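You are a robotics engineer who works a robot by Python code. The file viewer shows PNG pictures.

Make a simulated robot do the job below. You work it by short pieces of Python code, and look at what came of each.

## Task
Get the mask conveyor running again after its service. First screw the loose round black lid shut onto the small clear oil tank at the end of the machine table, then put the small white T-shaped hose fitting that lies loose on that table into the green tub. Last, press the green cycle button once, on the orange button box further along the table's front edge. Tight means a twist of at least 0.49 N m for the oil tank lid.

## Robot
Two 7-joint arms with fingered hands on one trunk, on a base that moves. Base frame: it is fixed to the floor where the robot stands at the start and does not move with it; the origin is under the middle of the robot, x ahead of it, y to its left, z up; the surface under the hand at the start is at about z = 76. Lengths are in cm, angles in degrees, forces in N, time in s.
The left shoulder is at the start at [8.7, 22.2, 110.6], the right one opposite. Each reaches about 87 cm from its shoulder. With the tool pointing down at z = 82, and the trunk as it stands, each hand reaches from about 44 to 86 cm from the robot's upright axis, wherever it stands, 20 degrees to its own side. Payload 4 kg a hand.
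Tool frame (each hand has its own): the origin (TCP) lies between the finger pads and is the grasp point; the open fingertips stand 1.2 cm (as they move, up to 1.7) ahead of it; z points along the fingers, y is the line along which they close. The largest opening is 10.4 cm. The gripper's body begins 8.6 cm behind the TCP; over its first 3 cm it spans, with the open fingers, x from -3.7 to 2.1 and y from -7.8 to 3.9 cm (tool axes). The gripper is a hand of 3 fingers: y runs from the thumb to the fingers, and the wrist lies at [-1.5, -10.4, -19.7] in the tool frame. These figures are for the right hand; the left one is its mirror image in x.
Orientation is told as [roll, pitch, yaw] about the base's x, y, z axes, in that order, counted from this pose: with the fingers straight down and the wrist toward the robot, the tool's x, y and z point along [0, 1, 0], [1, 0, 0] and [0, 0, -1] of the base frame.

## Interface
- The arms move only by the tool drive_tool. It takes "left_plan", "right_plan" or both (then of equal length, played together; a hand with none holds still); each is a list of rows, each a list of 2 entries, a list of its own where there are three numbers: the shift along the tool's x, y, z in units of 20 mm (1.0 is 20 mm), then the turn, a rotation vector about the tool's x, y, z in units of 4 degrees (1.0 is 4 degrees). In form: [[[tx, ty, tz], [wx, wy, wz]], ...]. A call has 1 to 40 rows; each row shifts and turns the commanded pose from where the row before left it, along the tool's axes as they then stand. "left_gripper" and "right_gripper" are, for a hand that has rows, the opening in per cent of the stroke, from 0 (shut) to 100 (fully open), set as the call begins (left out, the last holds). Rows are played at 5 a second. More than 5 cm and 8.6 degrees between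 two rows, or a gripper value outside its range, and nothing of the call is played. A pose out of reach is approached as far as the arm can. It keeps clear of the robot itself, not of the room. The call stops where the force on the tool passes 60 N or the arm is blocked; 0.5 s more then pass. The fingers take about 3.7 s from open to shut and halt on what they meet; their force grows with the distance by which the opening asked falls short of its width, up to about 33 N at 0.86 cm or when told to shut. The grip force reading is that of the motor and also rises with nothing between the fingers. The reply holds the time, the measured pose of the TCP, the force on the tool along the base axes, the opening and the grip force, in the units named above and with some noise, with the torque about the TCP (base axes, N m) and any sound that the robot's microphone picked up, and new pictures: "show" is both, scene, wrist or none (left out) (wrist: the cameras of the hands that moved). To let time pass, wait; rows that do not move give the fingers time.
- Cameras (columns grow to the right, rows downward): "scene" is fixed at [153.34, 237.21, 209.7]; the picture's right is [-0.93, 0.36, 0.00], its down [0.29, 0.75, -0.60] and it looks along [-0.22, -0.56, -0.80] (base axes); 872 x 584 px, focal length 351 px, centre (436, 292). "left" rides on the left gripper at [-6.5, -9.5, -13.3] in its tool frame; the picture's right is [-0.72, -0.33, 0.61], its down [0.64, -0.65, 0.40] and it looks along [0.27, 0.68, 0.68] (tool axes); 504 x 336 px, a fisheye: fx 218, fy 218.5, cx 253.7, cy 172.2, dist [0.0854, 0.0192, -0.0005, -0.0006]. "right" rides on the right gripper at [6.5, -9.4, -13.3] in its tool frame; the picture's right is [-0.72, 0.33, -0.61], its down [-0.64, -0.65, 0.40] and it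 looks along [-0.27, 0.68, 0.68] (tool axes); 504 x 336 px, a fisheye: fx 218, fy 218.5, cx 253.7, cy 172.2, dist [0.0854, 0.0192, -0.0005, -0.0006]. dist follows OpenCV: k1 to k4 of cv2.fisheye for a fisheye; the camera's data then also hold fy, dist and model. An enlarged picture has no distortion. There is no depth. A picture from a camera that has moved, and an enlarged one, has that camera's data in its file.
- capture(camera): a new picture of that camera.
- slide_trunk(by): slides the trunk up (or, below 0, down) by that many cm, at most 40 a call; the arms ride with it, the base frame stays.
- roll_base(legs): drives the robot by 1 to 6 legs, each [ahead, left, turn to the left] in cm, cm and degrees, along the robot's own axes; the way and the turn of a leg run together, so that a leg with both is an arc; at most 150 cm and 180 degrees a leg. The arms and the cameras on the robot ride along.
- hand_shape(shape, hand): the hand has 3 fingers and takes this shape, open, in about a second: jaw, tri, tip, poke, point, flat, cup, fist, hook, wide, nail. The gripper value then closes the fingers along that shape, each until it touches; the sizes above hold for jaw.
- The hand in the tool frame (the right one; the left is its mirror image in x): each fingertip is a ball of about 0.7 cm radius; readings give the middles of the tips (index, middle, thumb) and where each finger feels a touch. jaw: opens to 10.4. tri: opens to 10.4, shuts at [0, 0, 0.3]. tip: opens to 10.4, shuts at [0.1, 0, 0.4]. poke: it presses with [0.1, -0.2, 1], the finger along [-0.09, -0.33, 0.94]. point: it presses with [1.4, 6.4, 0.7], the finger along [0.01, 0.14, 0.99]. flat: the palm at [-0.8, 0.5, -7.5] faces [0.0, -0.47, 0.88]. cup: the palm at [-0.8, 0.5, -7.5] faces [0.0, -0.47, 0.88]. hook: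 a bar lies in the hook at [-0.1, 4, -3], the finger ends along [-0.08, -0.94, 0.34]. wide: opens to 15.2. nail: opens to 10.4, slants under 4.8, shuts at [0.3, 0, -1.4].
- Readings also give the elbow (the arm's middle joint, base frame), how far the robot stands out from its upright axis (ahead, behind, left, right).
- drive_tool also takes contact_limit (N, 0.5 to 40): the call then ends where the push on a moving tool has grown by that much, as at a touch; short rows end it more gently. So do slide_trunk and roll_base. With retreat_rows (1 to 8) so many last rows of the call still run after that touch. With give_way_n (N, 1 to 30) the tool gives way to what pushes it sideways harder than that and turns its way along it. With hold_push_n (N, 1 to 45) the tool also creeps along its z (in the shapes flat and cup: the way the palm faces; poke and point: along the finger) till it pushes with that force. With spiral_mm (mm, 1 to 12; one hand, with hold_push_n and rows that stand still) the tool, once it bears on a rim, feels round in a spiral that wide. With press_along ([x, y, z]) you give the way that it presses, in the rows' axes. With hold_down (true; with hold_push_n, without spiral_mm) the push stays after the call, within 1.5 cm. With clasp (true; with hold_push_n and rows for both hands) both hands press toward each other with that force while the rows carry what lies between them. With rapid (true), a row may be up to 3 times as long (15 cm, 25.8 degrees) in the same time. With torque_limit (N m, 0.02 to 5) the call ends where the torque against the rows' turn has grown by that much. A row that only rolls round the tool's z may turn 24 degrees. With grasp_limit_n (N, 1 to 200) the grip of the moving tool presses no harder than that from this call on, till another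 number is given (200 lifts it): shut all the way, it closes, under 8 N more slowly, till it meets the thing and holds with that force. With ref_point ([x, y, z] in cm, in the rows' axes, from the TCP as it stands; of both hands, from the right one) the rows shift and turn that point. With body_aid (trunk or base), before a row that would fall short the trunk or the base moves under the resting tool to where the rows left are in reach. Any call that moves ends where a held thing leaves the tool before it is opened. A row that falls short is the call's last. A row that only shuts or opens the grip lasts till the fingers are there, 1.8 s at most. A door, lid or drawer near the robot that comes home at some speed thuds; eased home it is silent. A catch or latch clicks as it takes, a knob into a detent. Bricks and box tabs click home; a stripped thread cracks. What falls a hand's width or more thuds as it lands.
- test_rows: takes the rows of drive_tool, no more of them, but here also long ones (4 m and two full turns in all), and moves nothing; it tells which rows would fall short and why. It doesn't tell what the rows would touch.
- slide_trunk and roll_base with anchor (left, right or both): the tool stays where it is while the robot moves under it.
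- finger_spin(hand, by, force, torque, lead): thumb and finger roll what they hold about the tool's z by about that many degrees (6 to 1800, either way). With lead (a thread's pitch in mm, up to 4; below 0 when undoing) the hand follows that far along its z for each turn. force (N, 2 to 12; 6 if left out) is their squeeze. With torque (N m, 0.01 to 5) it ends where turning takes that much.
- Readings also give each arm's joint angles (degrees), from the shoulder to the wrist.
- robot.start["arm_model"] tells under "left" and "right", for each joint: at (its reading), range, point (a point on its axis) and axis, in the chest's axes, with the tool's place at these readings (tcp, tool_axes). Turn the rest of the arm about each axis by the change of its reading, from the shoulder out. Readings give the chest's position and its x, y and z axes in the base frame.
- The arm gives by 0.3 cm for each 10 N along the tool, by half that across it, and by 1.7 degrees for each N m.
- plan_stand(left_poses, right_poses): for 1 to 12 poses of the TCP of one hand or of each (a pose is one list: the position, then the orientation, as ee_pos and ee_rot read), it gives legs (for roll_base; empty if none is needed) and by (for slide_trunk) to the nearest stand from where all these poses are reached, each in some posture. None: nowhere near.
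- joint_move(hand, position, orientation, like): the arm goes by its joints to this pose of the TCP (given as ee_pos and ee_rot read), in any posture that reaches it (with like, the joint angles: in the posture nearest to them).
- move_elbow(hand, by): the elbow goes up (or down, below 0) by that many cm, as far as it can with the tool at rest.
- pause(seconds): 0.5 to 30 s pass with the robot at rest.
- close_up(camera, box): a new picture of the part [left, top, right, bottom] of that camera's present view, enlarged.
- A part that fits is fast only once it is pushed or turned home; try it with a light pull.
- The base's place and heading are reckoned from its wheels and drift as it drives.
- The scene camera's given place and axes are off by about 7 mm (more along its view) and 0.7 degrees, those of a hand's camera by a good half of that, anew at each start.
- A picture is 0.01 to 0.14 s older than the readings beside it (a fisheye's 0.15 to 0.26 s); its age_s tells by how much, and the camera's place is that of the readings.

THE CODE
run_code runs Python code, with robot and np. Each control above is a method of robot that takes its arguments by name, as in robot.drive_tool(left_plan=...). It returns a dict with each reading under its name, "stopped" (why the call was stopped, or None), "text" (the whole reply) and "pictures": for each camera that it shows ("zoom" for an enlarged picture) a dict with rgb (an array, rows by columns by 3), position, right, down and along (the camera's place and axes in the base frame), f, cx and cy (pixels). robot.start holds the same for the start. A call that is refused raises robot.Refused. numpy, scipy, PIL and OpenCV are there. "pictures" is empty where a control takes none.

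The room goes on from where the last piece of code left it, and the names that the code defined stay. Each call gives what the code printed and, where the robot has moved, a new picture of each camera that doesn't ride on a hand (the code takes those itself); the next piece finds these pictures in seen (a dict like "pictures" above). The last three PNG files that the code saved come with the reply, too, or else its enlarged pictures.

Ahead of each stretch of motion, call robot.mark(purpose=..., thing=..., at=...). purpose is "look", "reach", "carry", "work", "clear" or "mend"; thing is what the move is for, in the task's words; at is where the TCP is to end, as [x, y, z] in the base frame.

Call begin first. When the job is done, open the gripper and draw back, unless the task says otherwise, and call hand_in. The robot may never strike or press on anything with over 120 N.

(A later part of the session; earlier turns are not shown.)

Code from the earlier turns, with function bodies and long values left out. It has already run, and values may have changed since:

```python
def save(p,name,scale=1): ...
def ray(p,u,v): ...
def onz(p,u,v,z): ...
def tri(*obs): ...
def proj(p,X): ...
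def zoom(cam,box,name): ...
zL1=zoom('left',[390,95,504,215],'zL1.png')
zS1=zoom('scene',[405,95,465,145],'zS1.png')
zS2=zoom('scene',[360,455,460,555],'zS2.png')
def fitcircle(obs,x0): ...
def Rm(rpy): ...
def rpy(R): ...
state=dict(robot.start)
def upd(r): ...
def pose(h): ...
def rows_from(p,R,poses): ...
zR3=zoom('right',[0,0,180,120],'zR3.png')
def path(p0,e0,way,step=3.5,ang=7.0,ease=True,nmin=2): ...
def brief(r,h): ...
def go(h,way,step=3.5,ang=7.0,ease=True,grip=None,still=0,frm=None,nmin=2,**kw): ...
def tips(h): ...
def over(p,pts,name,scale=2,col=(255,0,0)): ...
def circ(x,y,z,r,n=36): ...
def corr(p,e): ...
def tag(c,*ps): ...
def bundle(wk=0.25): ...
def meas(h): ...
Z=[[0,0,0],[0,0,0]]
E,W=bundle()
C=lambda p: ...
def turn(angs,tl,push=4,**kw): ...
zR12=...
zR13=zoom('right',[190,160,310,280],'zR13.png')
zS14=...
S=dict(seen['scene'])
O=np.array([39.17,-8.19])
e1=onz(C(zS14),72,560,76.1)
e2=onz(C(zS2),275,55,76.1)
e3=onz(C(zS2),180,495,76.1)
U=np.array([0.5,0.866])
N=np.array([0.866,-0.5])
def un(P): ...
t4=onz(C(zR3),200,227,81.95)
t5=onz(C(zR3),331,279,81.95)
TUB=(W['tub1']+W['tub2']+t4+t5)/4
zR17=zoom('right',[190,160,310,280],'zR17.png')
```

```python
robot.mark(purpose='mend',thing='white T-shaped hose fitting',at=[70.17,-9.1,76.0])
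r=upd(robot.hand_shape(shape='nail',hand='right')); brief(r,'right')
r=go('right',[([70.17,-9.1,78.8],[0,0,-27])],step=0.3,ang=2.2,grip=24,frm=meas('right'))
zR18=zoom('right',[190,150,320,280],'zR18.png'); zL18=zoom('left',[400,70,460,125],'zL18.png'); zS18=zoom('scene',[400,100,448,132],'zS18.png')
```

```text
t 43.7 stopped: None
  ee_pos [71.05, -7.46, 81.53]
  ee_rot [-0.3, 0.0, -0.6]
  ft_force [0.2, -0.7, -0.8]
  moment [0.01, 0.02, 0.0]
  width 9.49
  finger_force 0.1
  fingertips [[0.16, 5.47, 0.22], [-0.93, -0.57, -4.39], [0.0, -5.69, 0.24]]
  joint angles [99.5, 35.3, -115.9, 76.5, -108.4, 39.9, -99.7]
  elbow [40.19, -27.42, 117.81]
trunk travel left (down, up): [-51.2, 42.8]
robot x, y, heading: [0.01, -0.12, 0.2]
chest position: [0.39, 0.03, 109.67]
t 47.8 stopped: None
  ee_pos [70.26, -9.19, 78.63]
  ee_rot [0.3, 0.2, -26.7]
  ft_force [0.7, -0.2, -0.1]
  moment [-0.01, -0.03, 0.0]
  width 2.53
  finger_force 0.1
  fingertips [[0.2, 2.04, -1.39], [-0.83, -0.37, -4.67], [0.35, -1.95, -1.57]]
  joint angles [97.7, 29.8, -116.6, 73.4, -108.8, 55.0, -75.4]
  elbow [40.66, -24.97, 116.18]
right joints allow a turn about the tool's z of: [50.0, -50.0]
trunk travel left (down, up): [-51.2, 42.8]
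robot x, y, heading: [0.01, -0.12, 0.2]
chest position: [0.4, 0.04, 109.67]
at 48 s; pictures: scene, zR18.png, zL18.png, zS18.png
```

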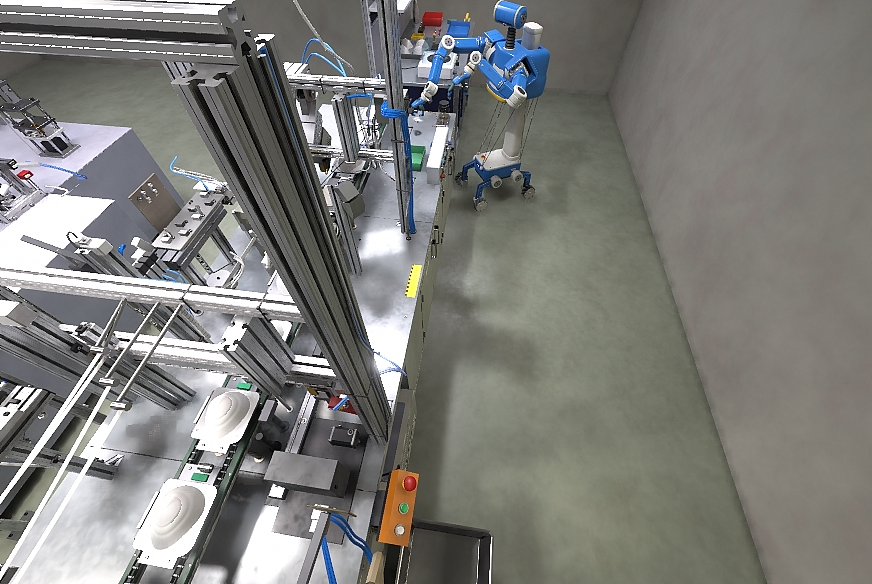

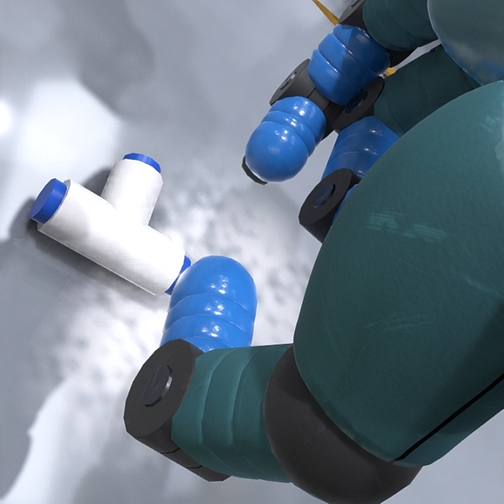

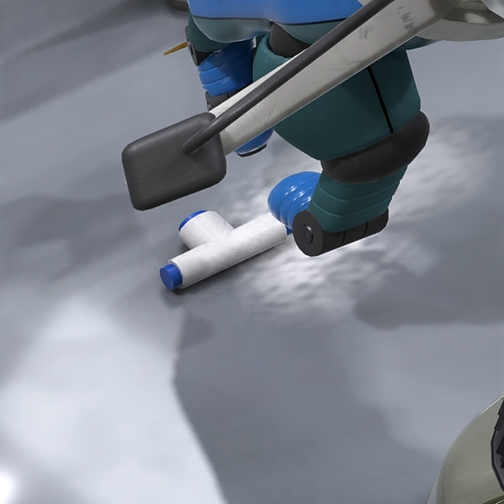

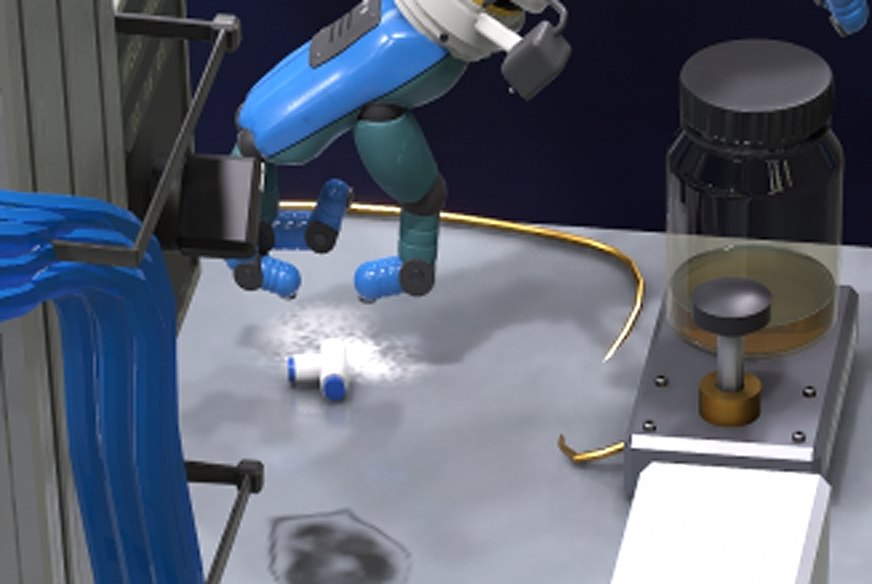

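```python
tag(0,zR18); tag(1,zL18)
A=onz(C(zR18),44,199,76.7);St=onz(C(zR18),142,164,76.7); print(A,St)
print(tri((C(zR18),44,199),(C(zL18),169,278),(C(zR17),74,235)))
cen=np.array([70.68,-7.7]); td=np.array([0.31,0.951]); sd=np.array([0.951,-0.31])
cen2=A[:2]-1.91*td; print(cen2)
cen=(cen+cen2)/2
tp=tips('right')
for t in (tp[0],tp[2]): print('tip lateral, stem',(t[:2]-cen)@td,(t[:2]-cen)@sd)
mid=(tp[0]+tp[2])/2; d=(cen-1.15*td)-mid[:2]; print('corr',d)
p0,e0=meas('right')
r=go('right',[(p0+[d[0],d[1],-1.5],[0,0,-27]),([p0[0]+d[0],p0[1]+d[1],75.0],[0,0,-27])],step=0.35,frm=[p0,e0],contact_limit=3)
zR19=zoom('right',[190,150,320,280],'zR19.png'); zS19=zoom('scene',[400,100,448,132],'zS19.png')
```

```text
[71.32 -5.65 76.7 ] [72.77 -8.13 76.7 ]
(array([71.42, -5.98, 76.25]), [0.17, 0.2, 0.07])
[70.73 -7.47]
tip lateral, stem -1.7823250137687436 2.125030075583264
tip lateral, stem -1.0350994441461523 -1.7975617500073906
corr [-0.08  0.3 ]
t 51.2 stopped: None
  ee_pos [70.14, -8.74, 75.28]
  ee_rot [-0.2, -0.4, -27.2]
  ft_force [0.3, -0.2, 2.3]
  moment [0.02, -0.05, -0.02]
  width 2.57
  finger_force 0.1
  fingertips [[0.16, 1.94, -1.35], [-0.83, -0.37, -4.67], [0.11, -2.05, -1.44]]
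  joint angles [94.3, 26.2, -117.7, 69.6, -110.9, 54.3, -73.3]
  elbow [41.2, -23.86, 113.39]
right_touch: [[0.68, 1.47, -0.67], -, -]
right joints allow a turn about the tool's z of: [50.0, -50.0]
trunk travel left (down, up): [-51.2, 42.8]
robot x, y, heading: [0.01, -0.12, 0.2]
chest position: [0.34, 0.05, 109.68]
at 51 s; pictures: scene, zR19.png, zS19.png
```

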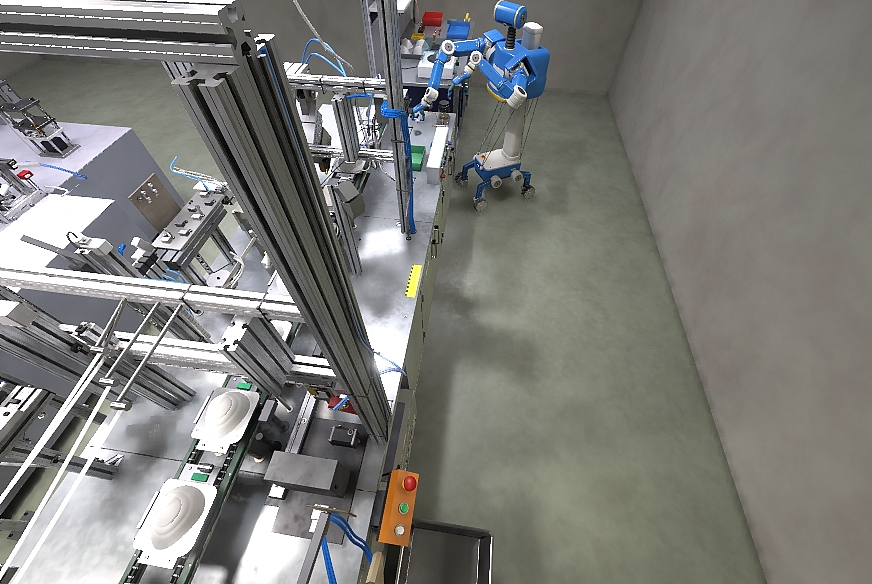

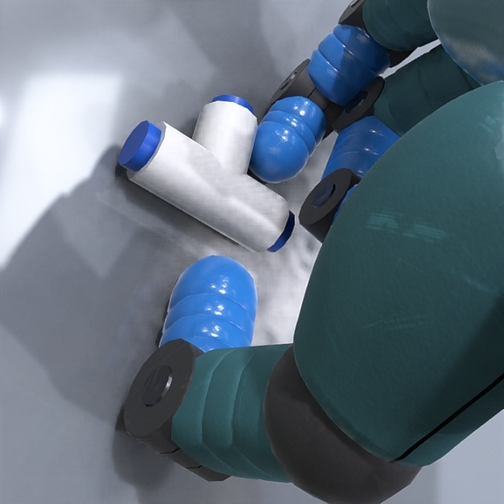

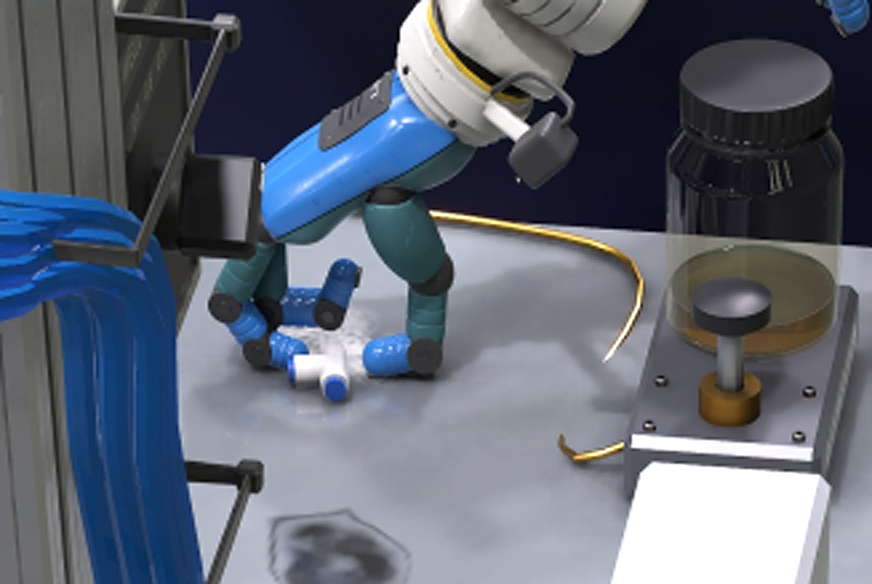

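```python
r=upd(robot.drive_tool(right_plan=[Z]*3,right_gripper=0,grasp_limit_n=5,hold_push_n=3)); brief(r,'right')
zR20=zoom('right',[190,150,320,280],'zR20.png'); zS20=zoom('scene',[400,100,448,132],'zS20.png')
```

```text
t 53.5 stopped: None
  ee_pos [70.13, -8.76, 75.3]
  ee_rot [-0.2, -0.4, -27.2]
  ft_force [-0.5, -1.4, 2.9]
  moment [0.0, -0.01, -0.04]
  width 0.91
  finger_force 5.0
  fingertips [[0.46, 0.75, -1.33], [-0.95, -0.24, -5.55], [0.34, -1.54, -1.49]]
  joint angles [94.3, 26.3, -117.7, 69.7, -110.9, 54.3, -73.2]
  elbow [41.35, -24.09, 113.59]
left_mean force: [0.14, -0.06, 0.07]
right_mean force: [-0.3, -0.18, 3.1]
right_touch: [[0.44, 0.6, -1.19], -, [0.3, -0.95, -1.54]]
right joints allow a turn about the tool's z of: [50.0, -50.0]
trunk travel left (down, up): [-51.2, 42.8]
robot x, y, heading: [0.01, -0.12, 0.2]
chest position: [0.32, 0.04, 109.68]
at 54 s; pictures: scene, zR20.png, zS20.png
```

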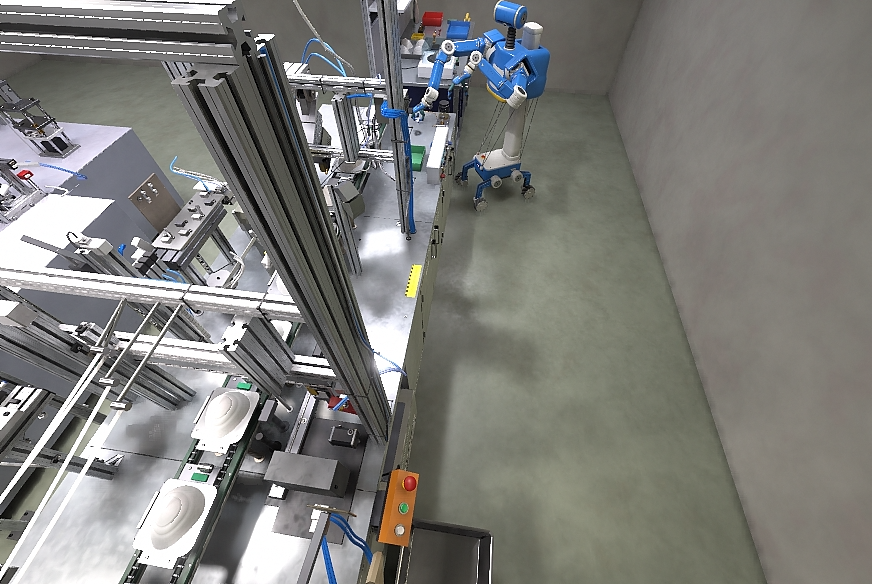

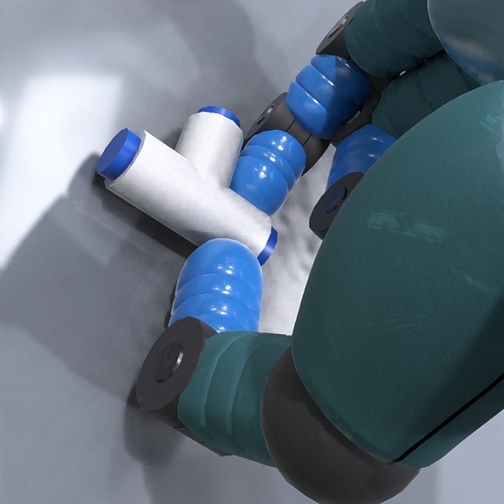

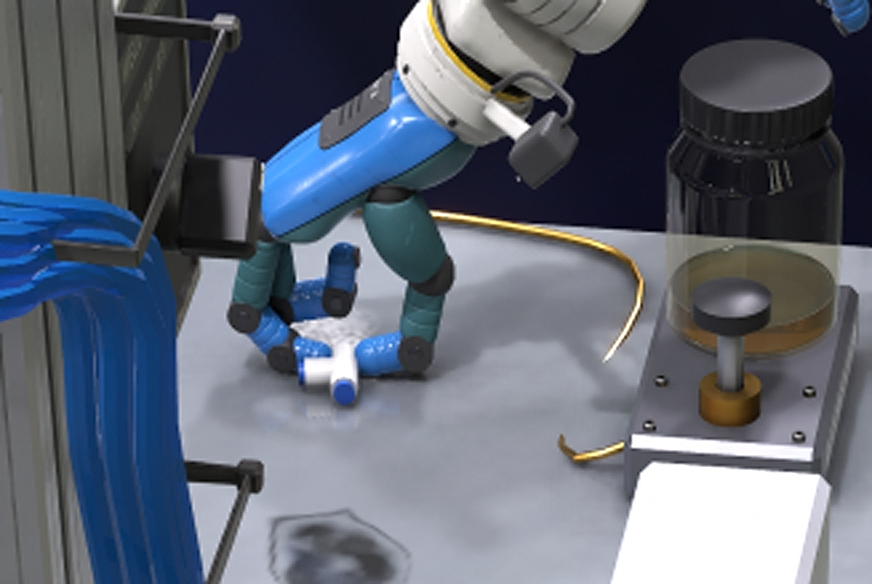

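```python
robot.mark(purpose='carry',thing='white T-shaped hose fitting',at=[92.2,39.0,76.5])
r=upd(robot.drive_tool(right_plan=[[[0,0,-d/2],[0,0,0]] for d in (0.4,0.7,0.8,0.8,0.8)])); brief(r,'right')
zR21=zoom('right',[190,150,320,280],'zR21.png')
if not r['stopped'] and r['right_width']>0.7:
    r=go('right',[([73,-7.4,88],[0,0,-27])],step=1.3,frm=meas('right'))
    zR22=zoom('right',[190,150,320,280],'zR22.png'); zS22=zoom('scene',[390,80,468,132],'zS22.png')
```

```text
t 55.0 stopped: None
  ee_pos [70.05, -8.7, 78.72]
  ee_rot [-0.3, -0.3, -27.2]
  ft_force [0.3, -1.0, 0.5]
  moment [0.0, 0.02, 0.01]
  width 0.85
  finger_force 4.9
  fingertips [[0.4, 0.78, -1.43], [-0.87, -0.24, -5.58], [0.34, -1.54, -1.49]]
  joint angles [97.7, 28.8, -116.4, 73.1, -108.9, 56.4, -74.7]
  elbow [41.07, -24.69, 115.93]
right_touch: [[0.41, 0.29, -1.23], -, [0.44, -1.0, -1.4]]
right joints allow a turn about the tool's z of: [50.0, -50.0]
trunk travel left (down, up): [-51.2, 42.8]
robot x, y, heading: [0.01, -0.12, 0.2]
chest position: [0.4, 0.05, 109.67]
t 57.9 stopped: None
  ee_pos [73.09, -7.55, 87.96]
  ee_rot [0.2, -0.1, -27.2]
  ft_force [-1.3, 0.8, -0.2]
  moment [0.0, 0.0, -0.01]
  width 0.79
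  finger_force 5.4
  fingertips [[0.37, 0.64, -1.41], [-0.93, -0.29, -5.69], [0.18, -1.55, -1.44]]
  joint angles [103.4, 30.1, -111.1, 67.2, -100.1, 61.2, -87.3]
  elbow [40.28, -23.88, 119.42]
right_touch: [[0.36, 0.35, -1.25], -, [0.34, -1.01, -1.38]]
right joints allow a turn about the tool's z of: [40.0, -60.0]
trunk travel left (down, up): [-51.2, 42.8]
robot x, y, heading: [0.01, -0.12, 0.2]
chest position: [0.41, 0.05, 109.67]
at 58 s; pictures: scene, zR21.png, zR22.png, zS22.png
```

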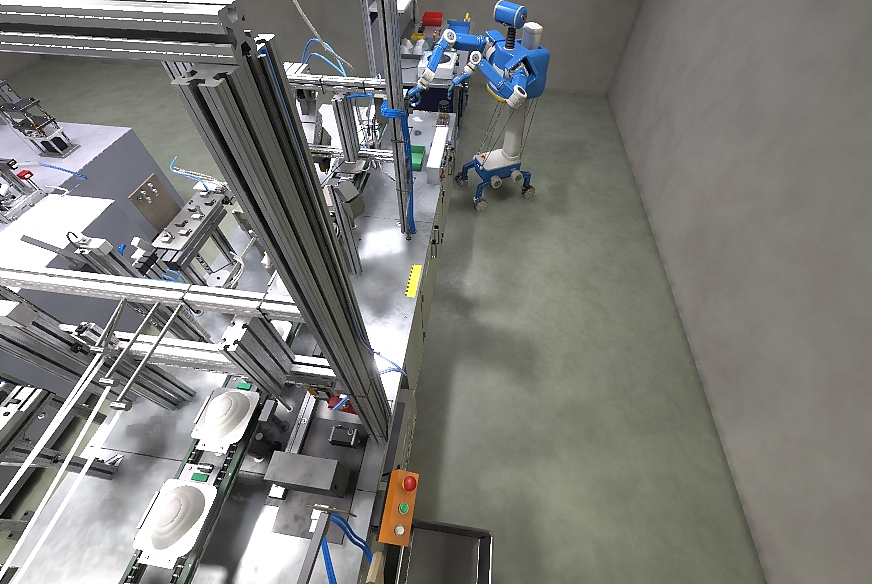

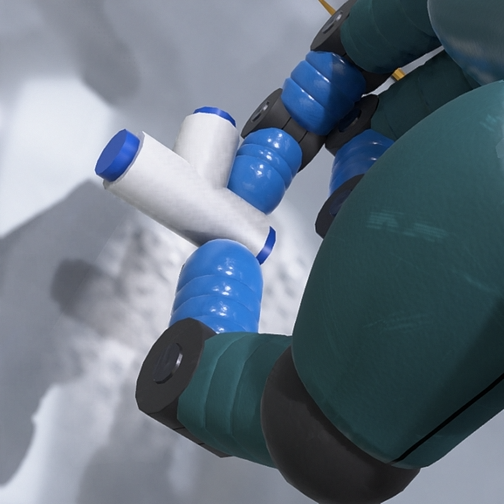

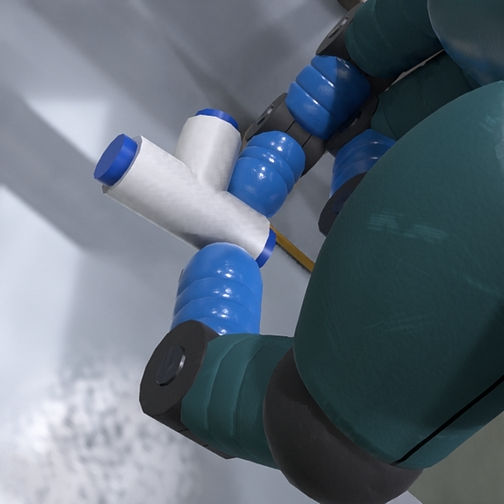

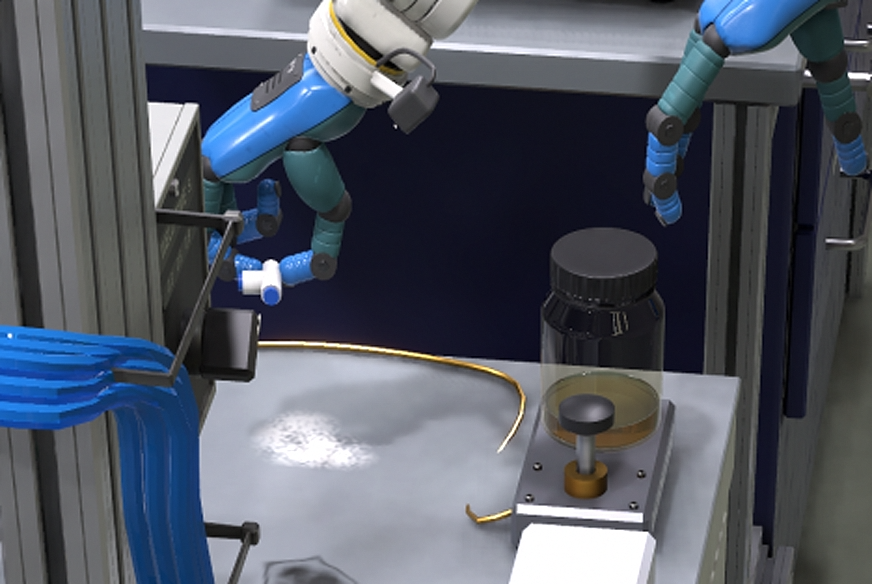

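```python
r=upd(robot.roll_base(legs=[[2.3,16.0,0],[17.0,30.6,0]])); brief(r,'right')
R23=robot.capture(camera='right')['pictures']['right']; save(R23,'R23.png',2)
L23=robot.capture(camera='left')['pictures']['left']; save(L23,'L23.png',2)
zS23=zoom('scene',[350,60,560,270],'zS23.png')
```

```text
t 61.9 stopped: None
  ee_pos [92.22, 38.95, 88.1]
  ee_rot [0.1, 0.1, -27.7]
  ft_force [0.0, -0.1, 0.2]
  moment [-0.01, 0.02, -0.02]
  width 0.92
  finger_force 5.1
  fingertips [[0.37, 0.64, -1.41], [-0.93, -0.29, -5.69], [0.19, -1.6, -1.61]]
  joint angles [103.3, 30.1, -111.0, 67.1, -99.9, 61.3, -87.6]
  elbow [58.99, 22.79, 119.58]
right_touch: [[0.31, 0.29, -1.4], -, [0.31, -1.13, -1.52]]
trunk travel left (down, up): [-51.2, 42.8]
robot x, y, heading: [18.82, 46.87, -0.6]
chest position: [19.52, 47.21, 109.62]
at 62 s; pictures: scene, R23.png, L23.png, zS23.png
```

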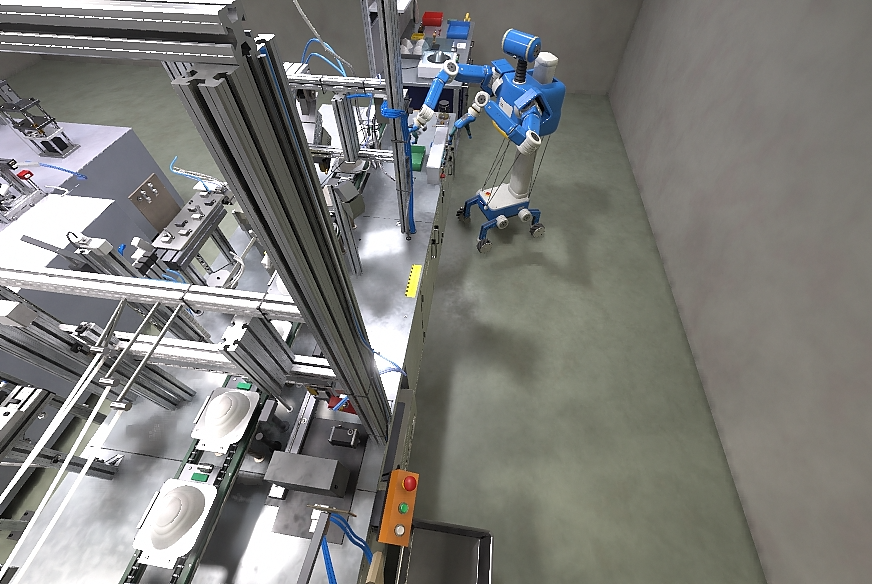

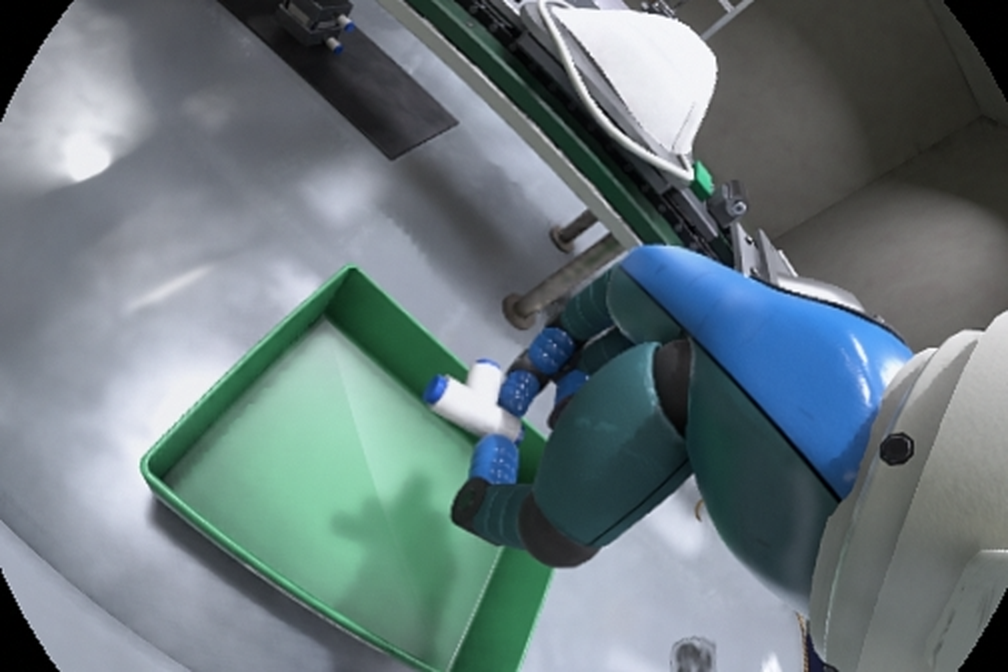

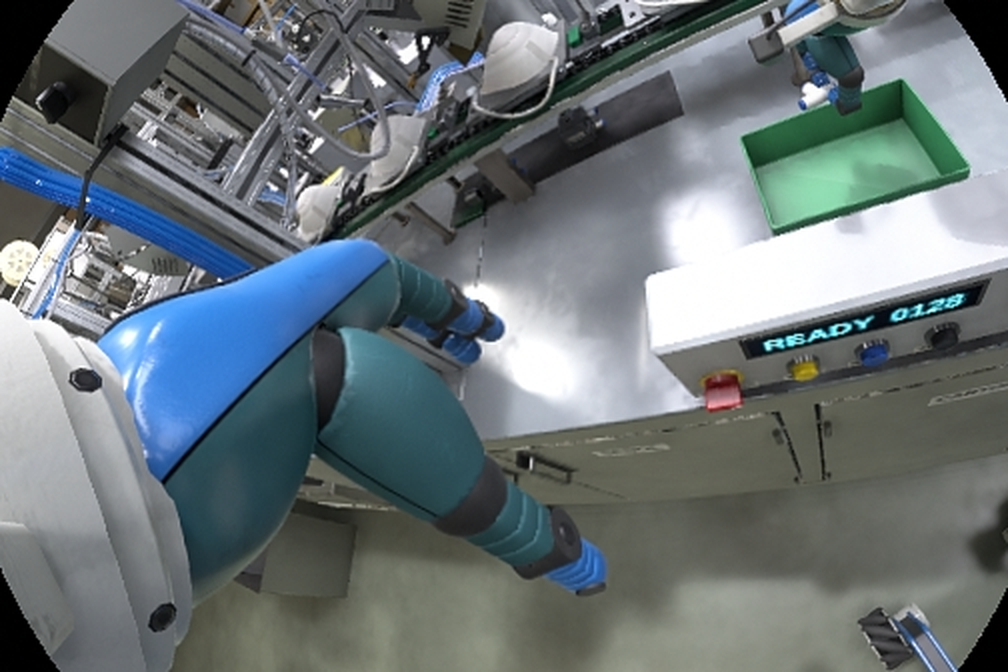

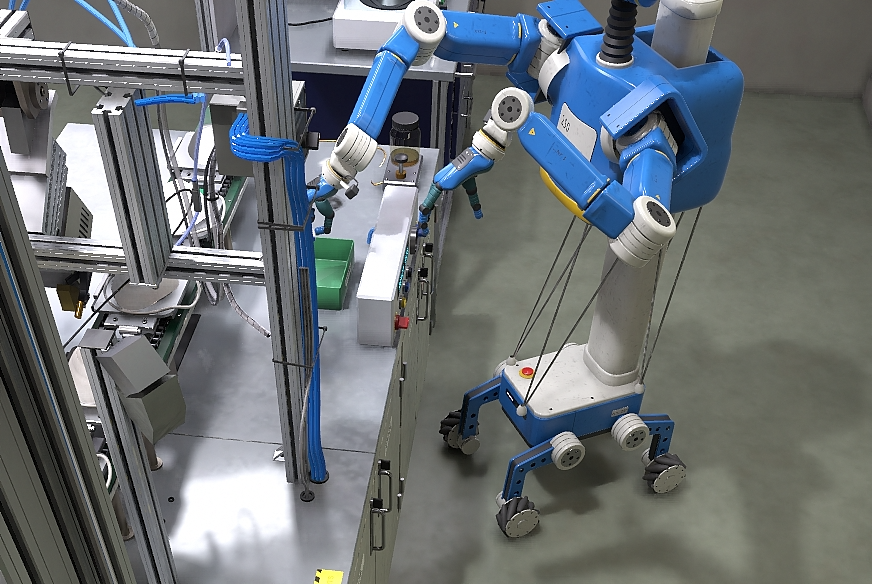

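```python
tag(0,R23);tag(1,L23)
a=onz(C(R23),350/2,265/2,81.95);b=onz(C(R23),142/2,462/2,81.95)
print(un(a),un(b),un(state['right_ee_pos']))
print([un(onz(C(L23),u/2,v/2,81.95)) for u,v in((741,137),(775,233),(902,80),(970,168))])
ncen=(un(a)[1]+un(b)[1])/2; p0,e0=meas('right')
dn=ncen+0.2-un(p0)[1]; print('dn',dn)
q=p0[:2]+dn*N
if abs(dn)<2.5:
    robot.mark(purpose='carry',thing='white T-shaped hose fitting',at=[float(q[0]),float(q[1]),75.8])
    r=go('right',[([q[0],q[1],84],[0,0,-28]),([q[0],q[1],75.75],[0,0,-28])],step=1.2,frm=[p0,e0],contact_limit=2.5)
    R24=robot.capture(camera='right')['pictures']['right']; save(R24,'R24.png',2)
    zL24=zoom('left',[350,0,500,140],'zL24.png')
```

```text
[77.  28.6] [77.1 14.4] [67.3 22.4]
[array([76.7, 29.1]), array([76.9, 13.8]), array([57.2, 28.8]), array([57.1, 14.3])]
dn -0.6999999999999993
t 67.3 stopped: None
  ee_pos [91.61, 39.49, 75.82]
  ee_rot [0.1, 0.1, -27.7]
  ft_force [-0.6, 0.2, 0.6]
  moment [0.02, 0.0, 0.01]
  width 0.85
  finger_force 5.3
  fingertips [[0.37, 0.64, -1.41], [-0.93, -0.29, -5.69], [0.35, -1.68, -1.53]]
  joint angles [92.4, 22.2, -114.8, 60.1, -107.5, 54.6, -80.3]
  elbow [60.1, 24.78, 111.85]
right_touch: [[0.42, 0.28, -1.24], -, [0.32, -1.12, -1.43]]
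right joints allow a turn about the tool's z of: [30.0, -50.0]
trunk travel left (down, up): [-51.2, 42.8]
robot x, y, heading: [18.82, 46.85, -0.6]
chest position: [19.53, 47.2, 109.63]
at 67 s; pictures: scene, R24.png, zL24.png
```

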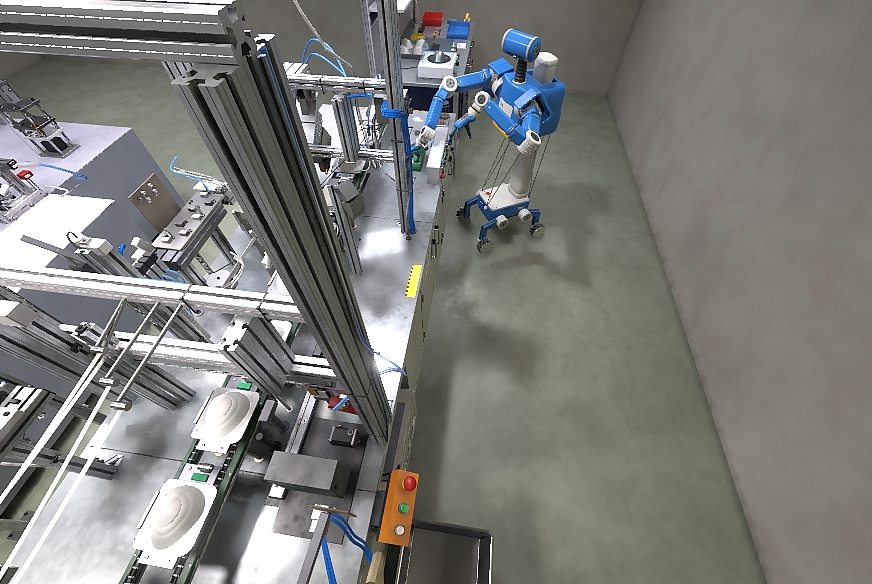

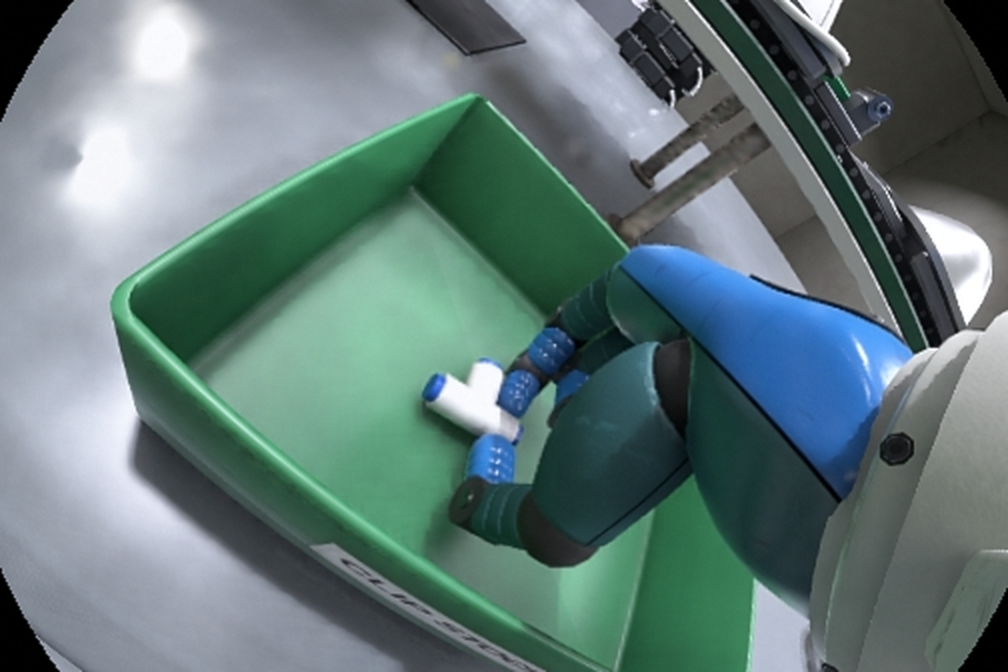

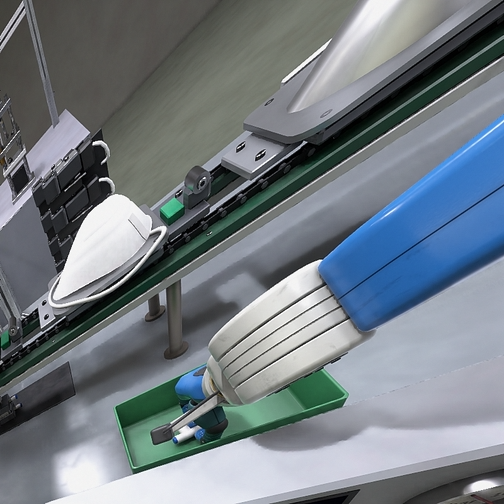

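```python
p0,e0=meas('right')
robot.mark(purpose='clear',thing='white T-shaped hose fitting',at=[68,31,104])
r=upd(robot.drive_tool(right_plan=[Z]+[[[0,0,-d/2],[0,0,0]] for d in (0.6,1.2,2.0,2.4,2.4,2.4)],right_gripper=26,show='wrist')); brief(r,'right')
R25=r['pictures']['right']; save(R25,'R25.png',2)
```

```text
t 69.9 stopped: None
  ee_pos [91.5, 39.24, 86.59]
  ee_rot [0.0, 0.1, -28.0]
  ft_force [-0.7, -0.4, -0.1]
  moment [-0.02, 0.03, 0.01]
  width 2.74
  finger_force 0.1
  fingertips [[0.17, 2.03, -1.35], [-0.95, -0.36, -4.68], [0.21, -2.19, -1.5]]
  joint angles [102.1, 29.7, -110.8, 68.3, -101.8, 61.5, -84.9]
  elbow [59.4, 22.86, 118.59]
right joints allow a turn about the tool's z of: [40.0, -60.0]
trunk travel left (down, up): [-51.2, 42.8]
robot x, y, heading: [18.82, 46.85, -0.6]
chest position: [19.54, 47.19, 109.62]
at 70 s; pictures: scene, R25.png
```

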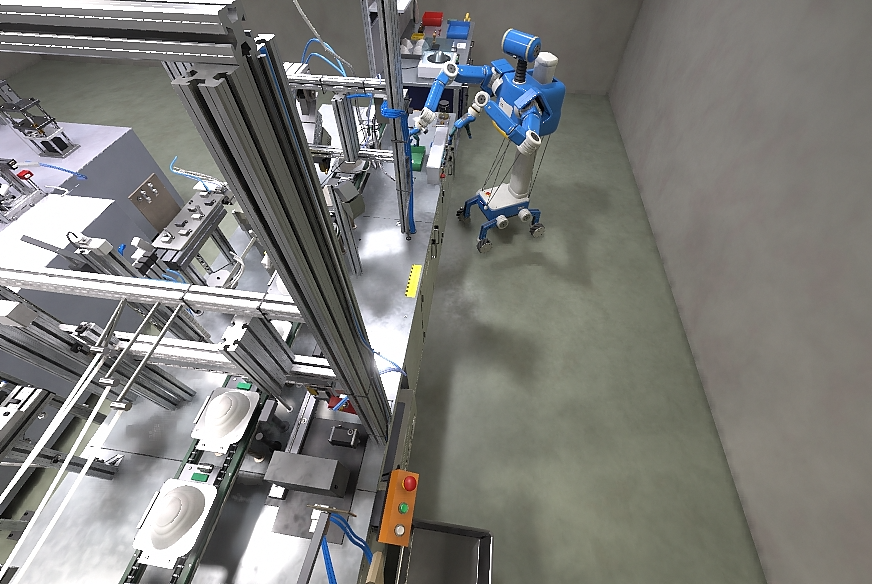

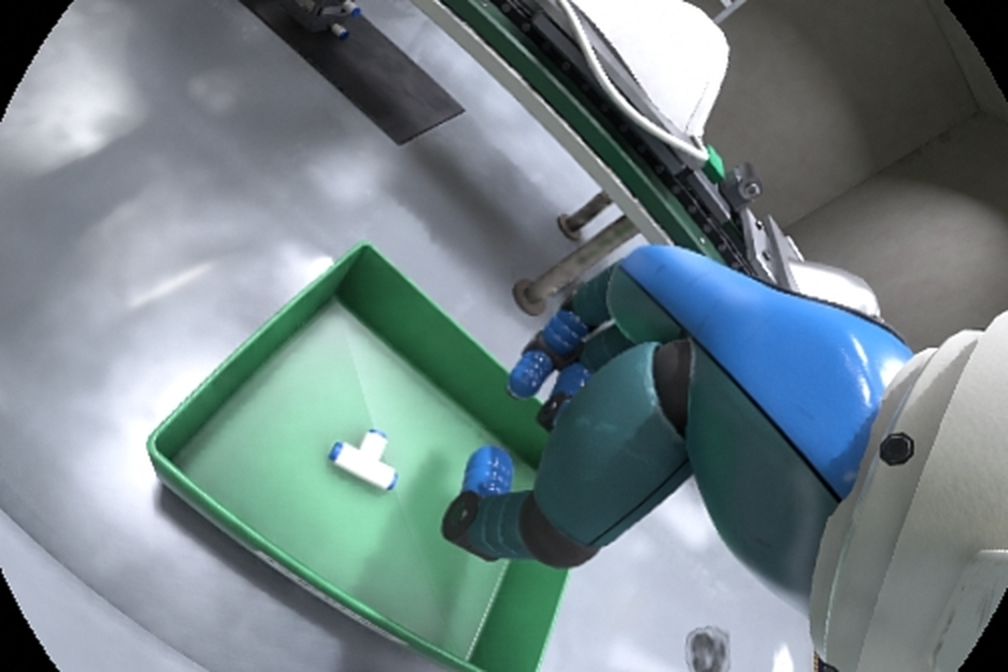

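```python
zL26=zoom('left',[320,110,504,230],'zL26.png')
r=go('right',[([88,38.5,96],[0,0,-20]),([69,31,104],[0,0,3])],step=3.5,grip=100,frm=meas('right'),grasp_limit_n=200)
print(state['stands out'])
if r is not None and not r['stopped']:
    robot.mark(purpose='reach',thing='green cycle button',at=[158.5,222.5,84])
    th=np.radians(state['robot x, y, heading'][2]); Rb=np.array([[np.cos(th),np.sin(th)],[-np.sin(th),np.cos(th)]])
    l1=Rb@(30*U-26*N); l2=Rb@(143*U-0.8*N); print(l1,l2)
    r=upd(robot.roll_base(legs=[[float(l1[0]),float(l1[1]),0],[float(l2[0]),float(l2[1]),0]])); brief(r,'left')
    R27=robot.capture(camera='right')['pictures']['right']; save(R27,'R27.png',2)
    L27=robot.capture(camera='left')['pictures']['left']; save(L27,'L27.png',2)
```

```text
t 73.4 stopped: None
  ee_pos [69.06, 31.16, 103.98]
  ee_rot [-0.1, 0.3, 3.1]
  ft_force [-0.9, 0.0, 0.3]
  moment [0.0, 0.01, 0.01]
  width 9.94
  finger_force 0.2
  fingertips [[0.09, 5.87, 0.16], [-0.95, -0.36, -4.68], [-0.08, -6.02, 0.19]]
  joint angles [124.6, 80.0, -105.4, 128.9, -96.9, 62.2, -106.7]
  elbow [42.07, 2.18, 129.68]
right joints allow a turn about the tool's z of: [320.0, -40.0]
trunk travel left (down, up): [-51.2, 42.8]
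robot x, y, heading: [18.82, 46.85, -0.6]
chest position: [19.52, 47.09, 109.75]
[62.5, 34.2, 57.2, 52.3]
[-7.92 38.9 ] [ 69.5  124.97]
t 82.6 stopped: None
  ee_pos [140.14, 229.14, 106.42]
  ee_rot [0.0, 0.1, -3.0]
  ft_force [-0.9, 0.4, 0.0]
  moment [-0.04, 0.04, 0.01]
  width 10.35
  finger_force 0.0
  fingertips [[-0.69, 5.73, 0.37], [1.12, 5.86, 0.41], [0.0, -5.95, 0.19]]
  joint angles [55.7, 72.7, -21.3, 115.3, 71.1, -95.2, 45.9]
  elbow [112.46, 253.26, 110.11]
trunk travel left (down, up): [-51.3, 42.7]
robot x, y, heading: [83.82, 205.44, -2.9]
chest position: [83.97, 205.25, 109.63]
at 83 s; pictures: scene, zL26.png, R27.png, L27.png
```

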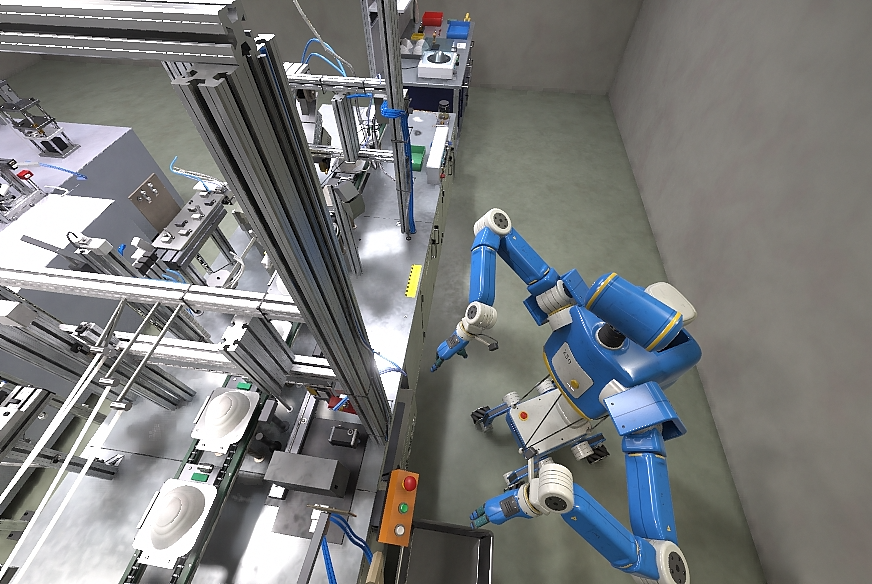

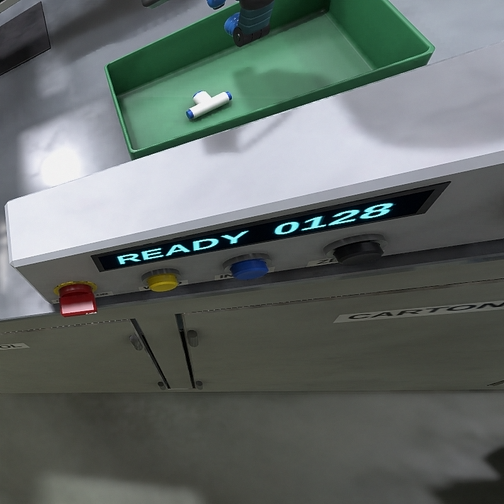

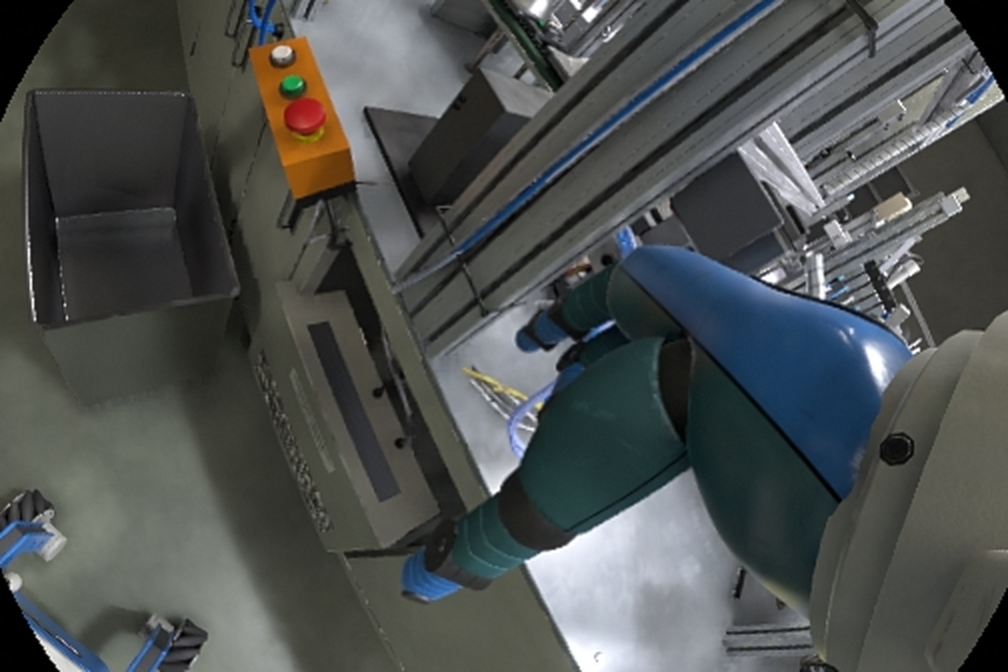

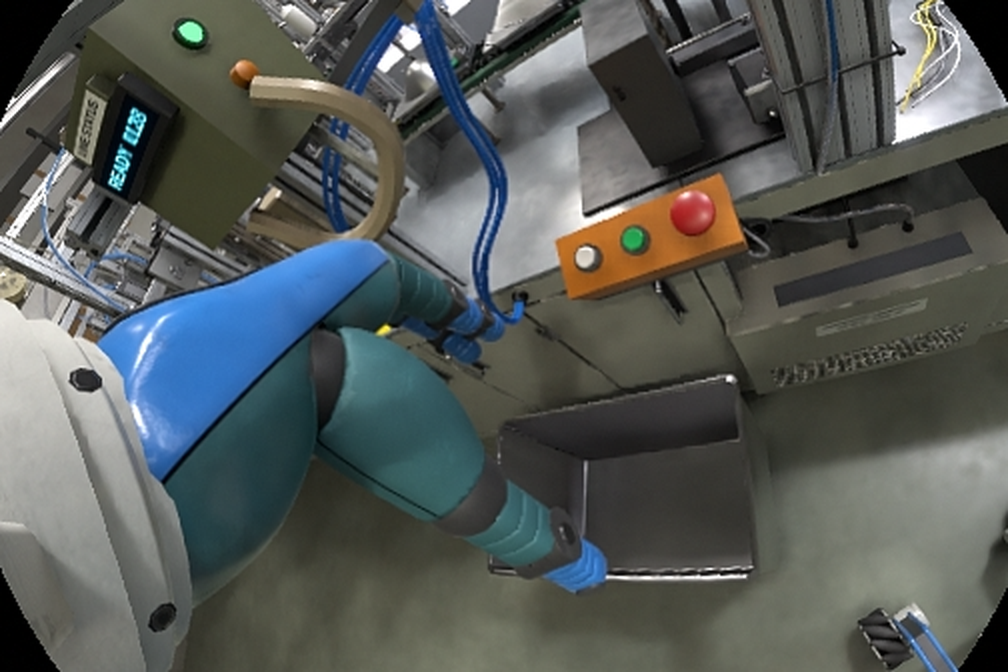

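```python
zR28=zoom('right',[105,10,200,110],'zR28.png'); zL28=zoom('left',[270,65,385,175],'zL28.png'); zL29=zoom('left',[20,0,230,150],'zL29.png')
tag(0,R27,zR28);tag(1,L27,zL28,zL29); Sbefore=dict(seen['scene']); tag(2,Sbefore)
```

```text
at 83 s; pictures: zR28.png, zL28.png, zL29.png
```

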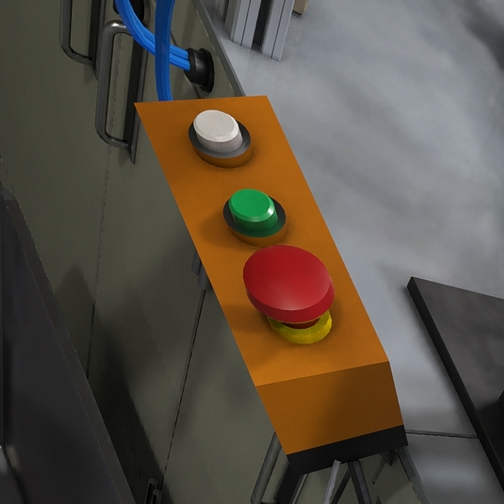

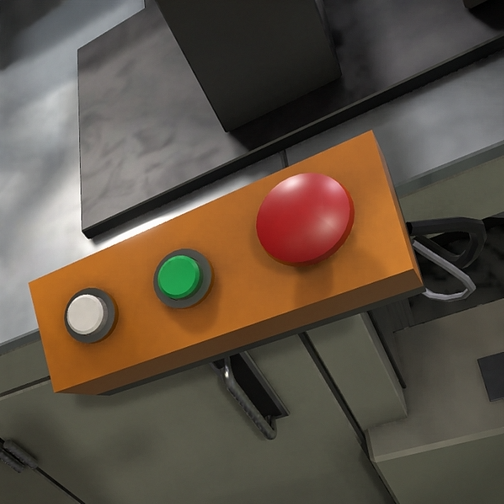

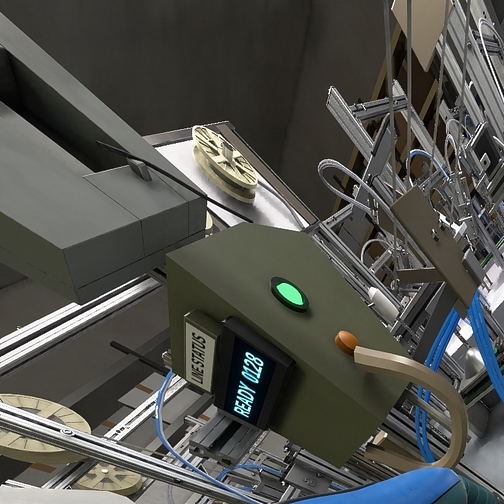

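```python
obs={'green':((251,205),(178,276),(403,311)),'white':((215.5,126),(85,313),(383,439)),'red':((288,279),(305,215),(437,166)),
'c_far_front':((134,103),(54,391),(424,535)),'c_far_back':((268,96),(29,283),(306,515)),'c_near_back':((388,361),(372,130),(372,84)),'c_near_front':((255,386),(415,265),(489,111))}
Bx={}
for n,(a,b,c) in obs.items():
    X,e=tri((C(zR28),*a),(C(zL28),*b)); Bx[n]=X
    print(n,X,e,'scene at that z',onz(C(zS2),*c,X[2]))
cs=np.array([Bx[k] for k in Bx if k.startswith('c_')]); u_,s_,vt=np.linalg.svd(cs-cs.mean(0)); nrm=vt[2]*np.sign(vt[2][2]); print('normal',nrm,np.degrees(np.arccos(nrm[2])),np.degrees(np.arctan2(-nrm[1],-nrm[0])),s_,'long',vt[0])
for k in('green','white','red'): print(k,(Bx[k]-cs.mean(0))@nrm,(Bx[k]-Bx['green'])@vt[0])
print('handle',tri((C(L27),392/2,160/2),(C(zS2),250,572)))
zS30=zoom('scene',[330,440,546,584],'zS30.png'); zS31=zoom('scene',[100,370,320,584],'zS31.png')
```

```text
green [161.07 217.38  88.18] [0.08, 0.08] scene at that z [158.08 223.09  88.18]
white [163.9  221.98  88.2 ] [0.1, 0.1] scene at that z [160.71 227.82  88.2 ]
red [156.93 212.17  89.65] [0.07, 0.07] scene at that z [154.33 217.82  89.65]
c_far_front [163.65 226.28  85.65] [0.1, 0.1] scene at that z [160.24 232.07  85.65]
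c_far_back [168.91 223.    88.59] [0.01, 0.01] scene at that z [165.07 229.35  88.59]
c_near_back [158.87 207.06  88.63] [0.05, 0.05] scene at that z [156.28 212.7   88.63]
c_near_front [153.58 210.24  85.78] [0.08, 0.08] scene at that z [150.87 215.75  85.78]
normal [-0.36  0.23  0.91] 25.09930220238464 -32.67886356499691 [18.89  6.83  0.03] long [-0.53 -0.85  0.  ]
green 1.152210201528646 0.0
white 1.2148172098616028 -5.401639365326179
red 2.7715905654137973 6.621695475876436
handle (array([165.97, 229.57, 108.86]), [2.0, 2.0])
at 83 s; pictures: zS30.png, zS31.png
```

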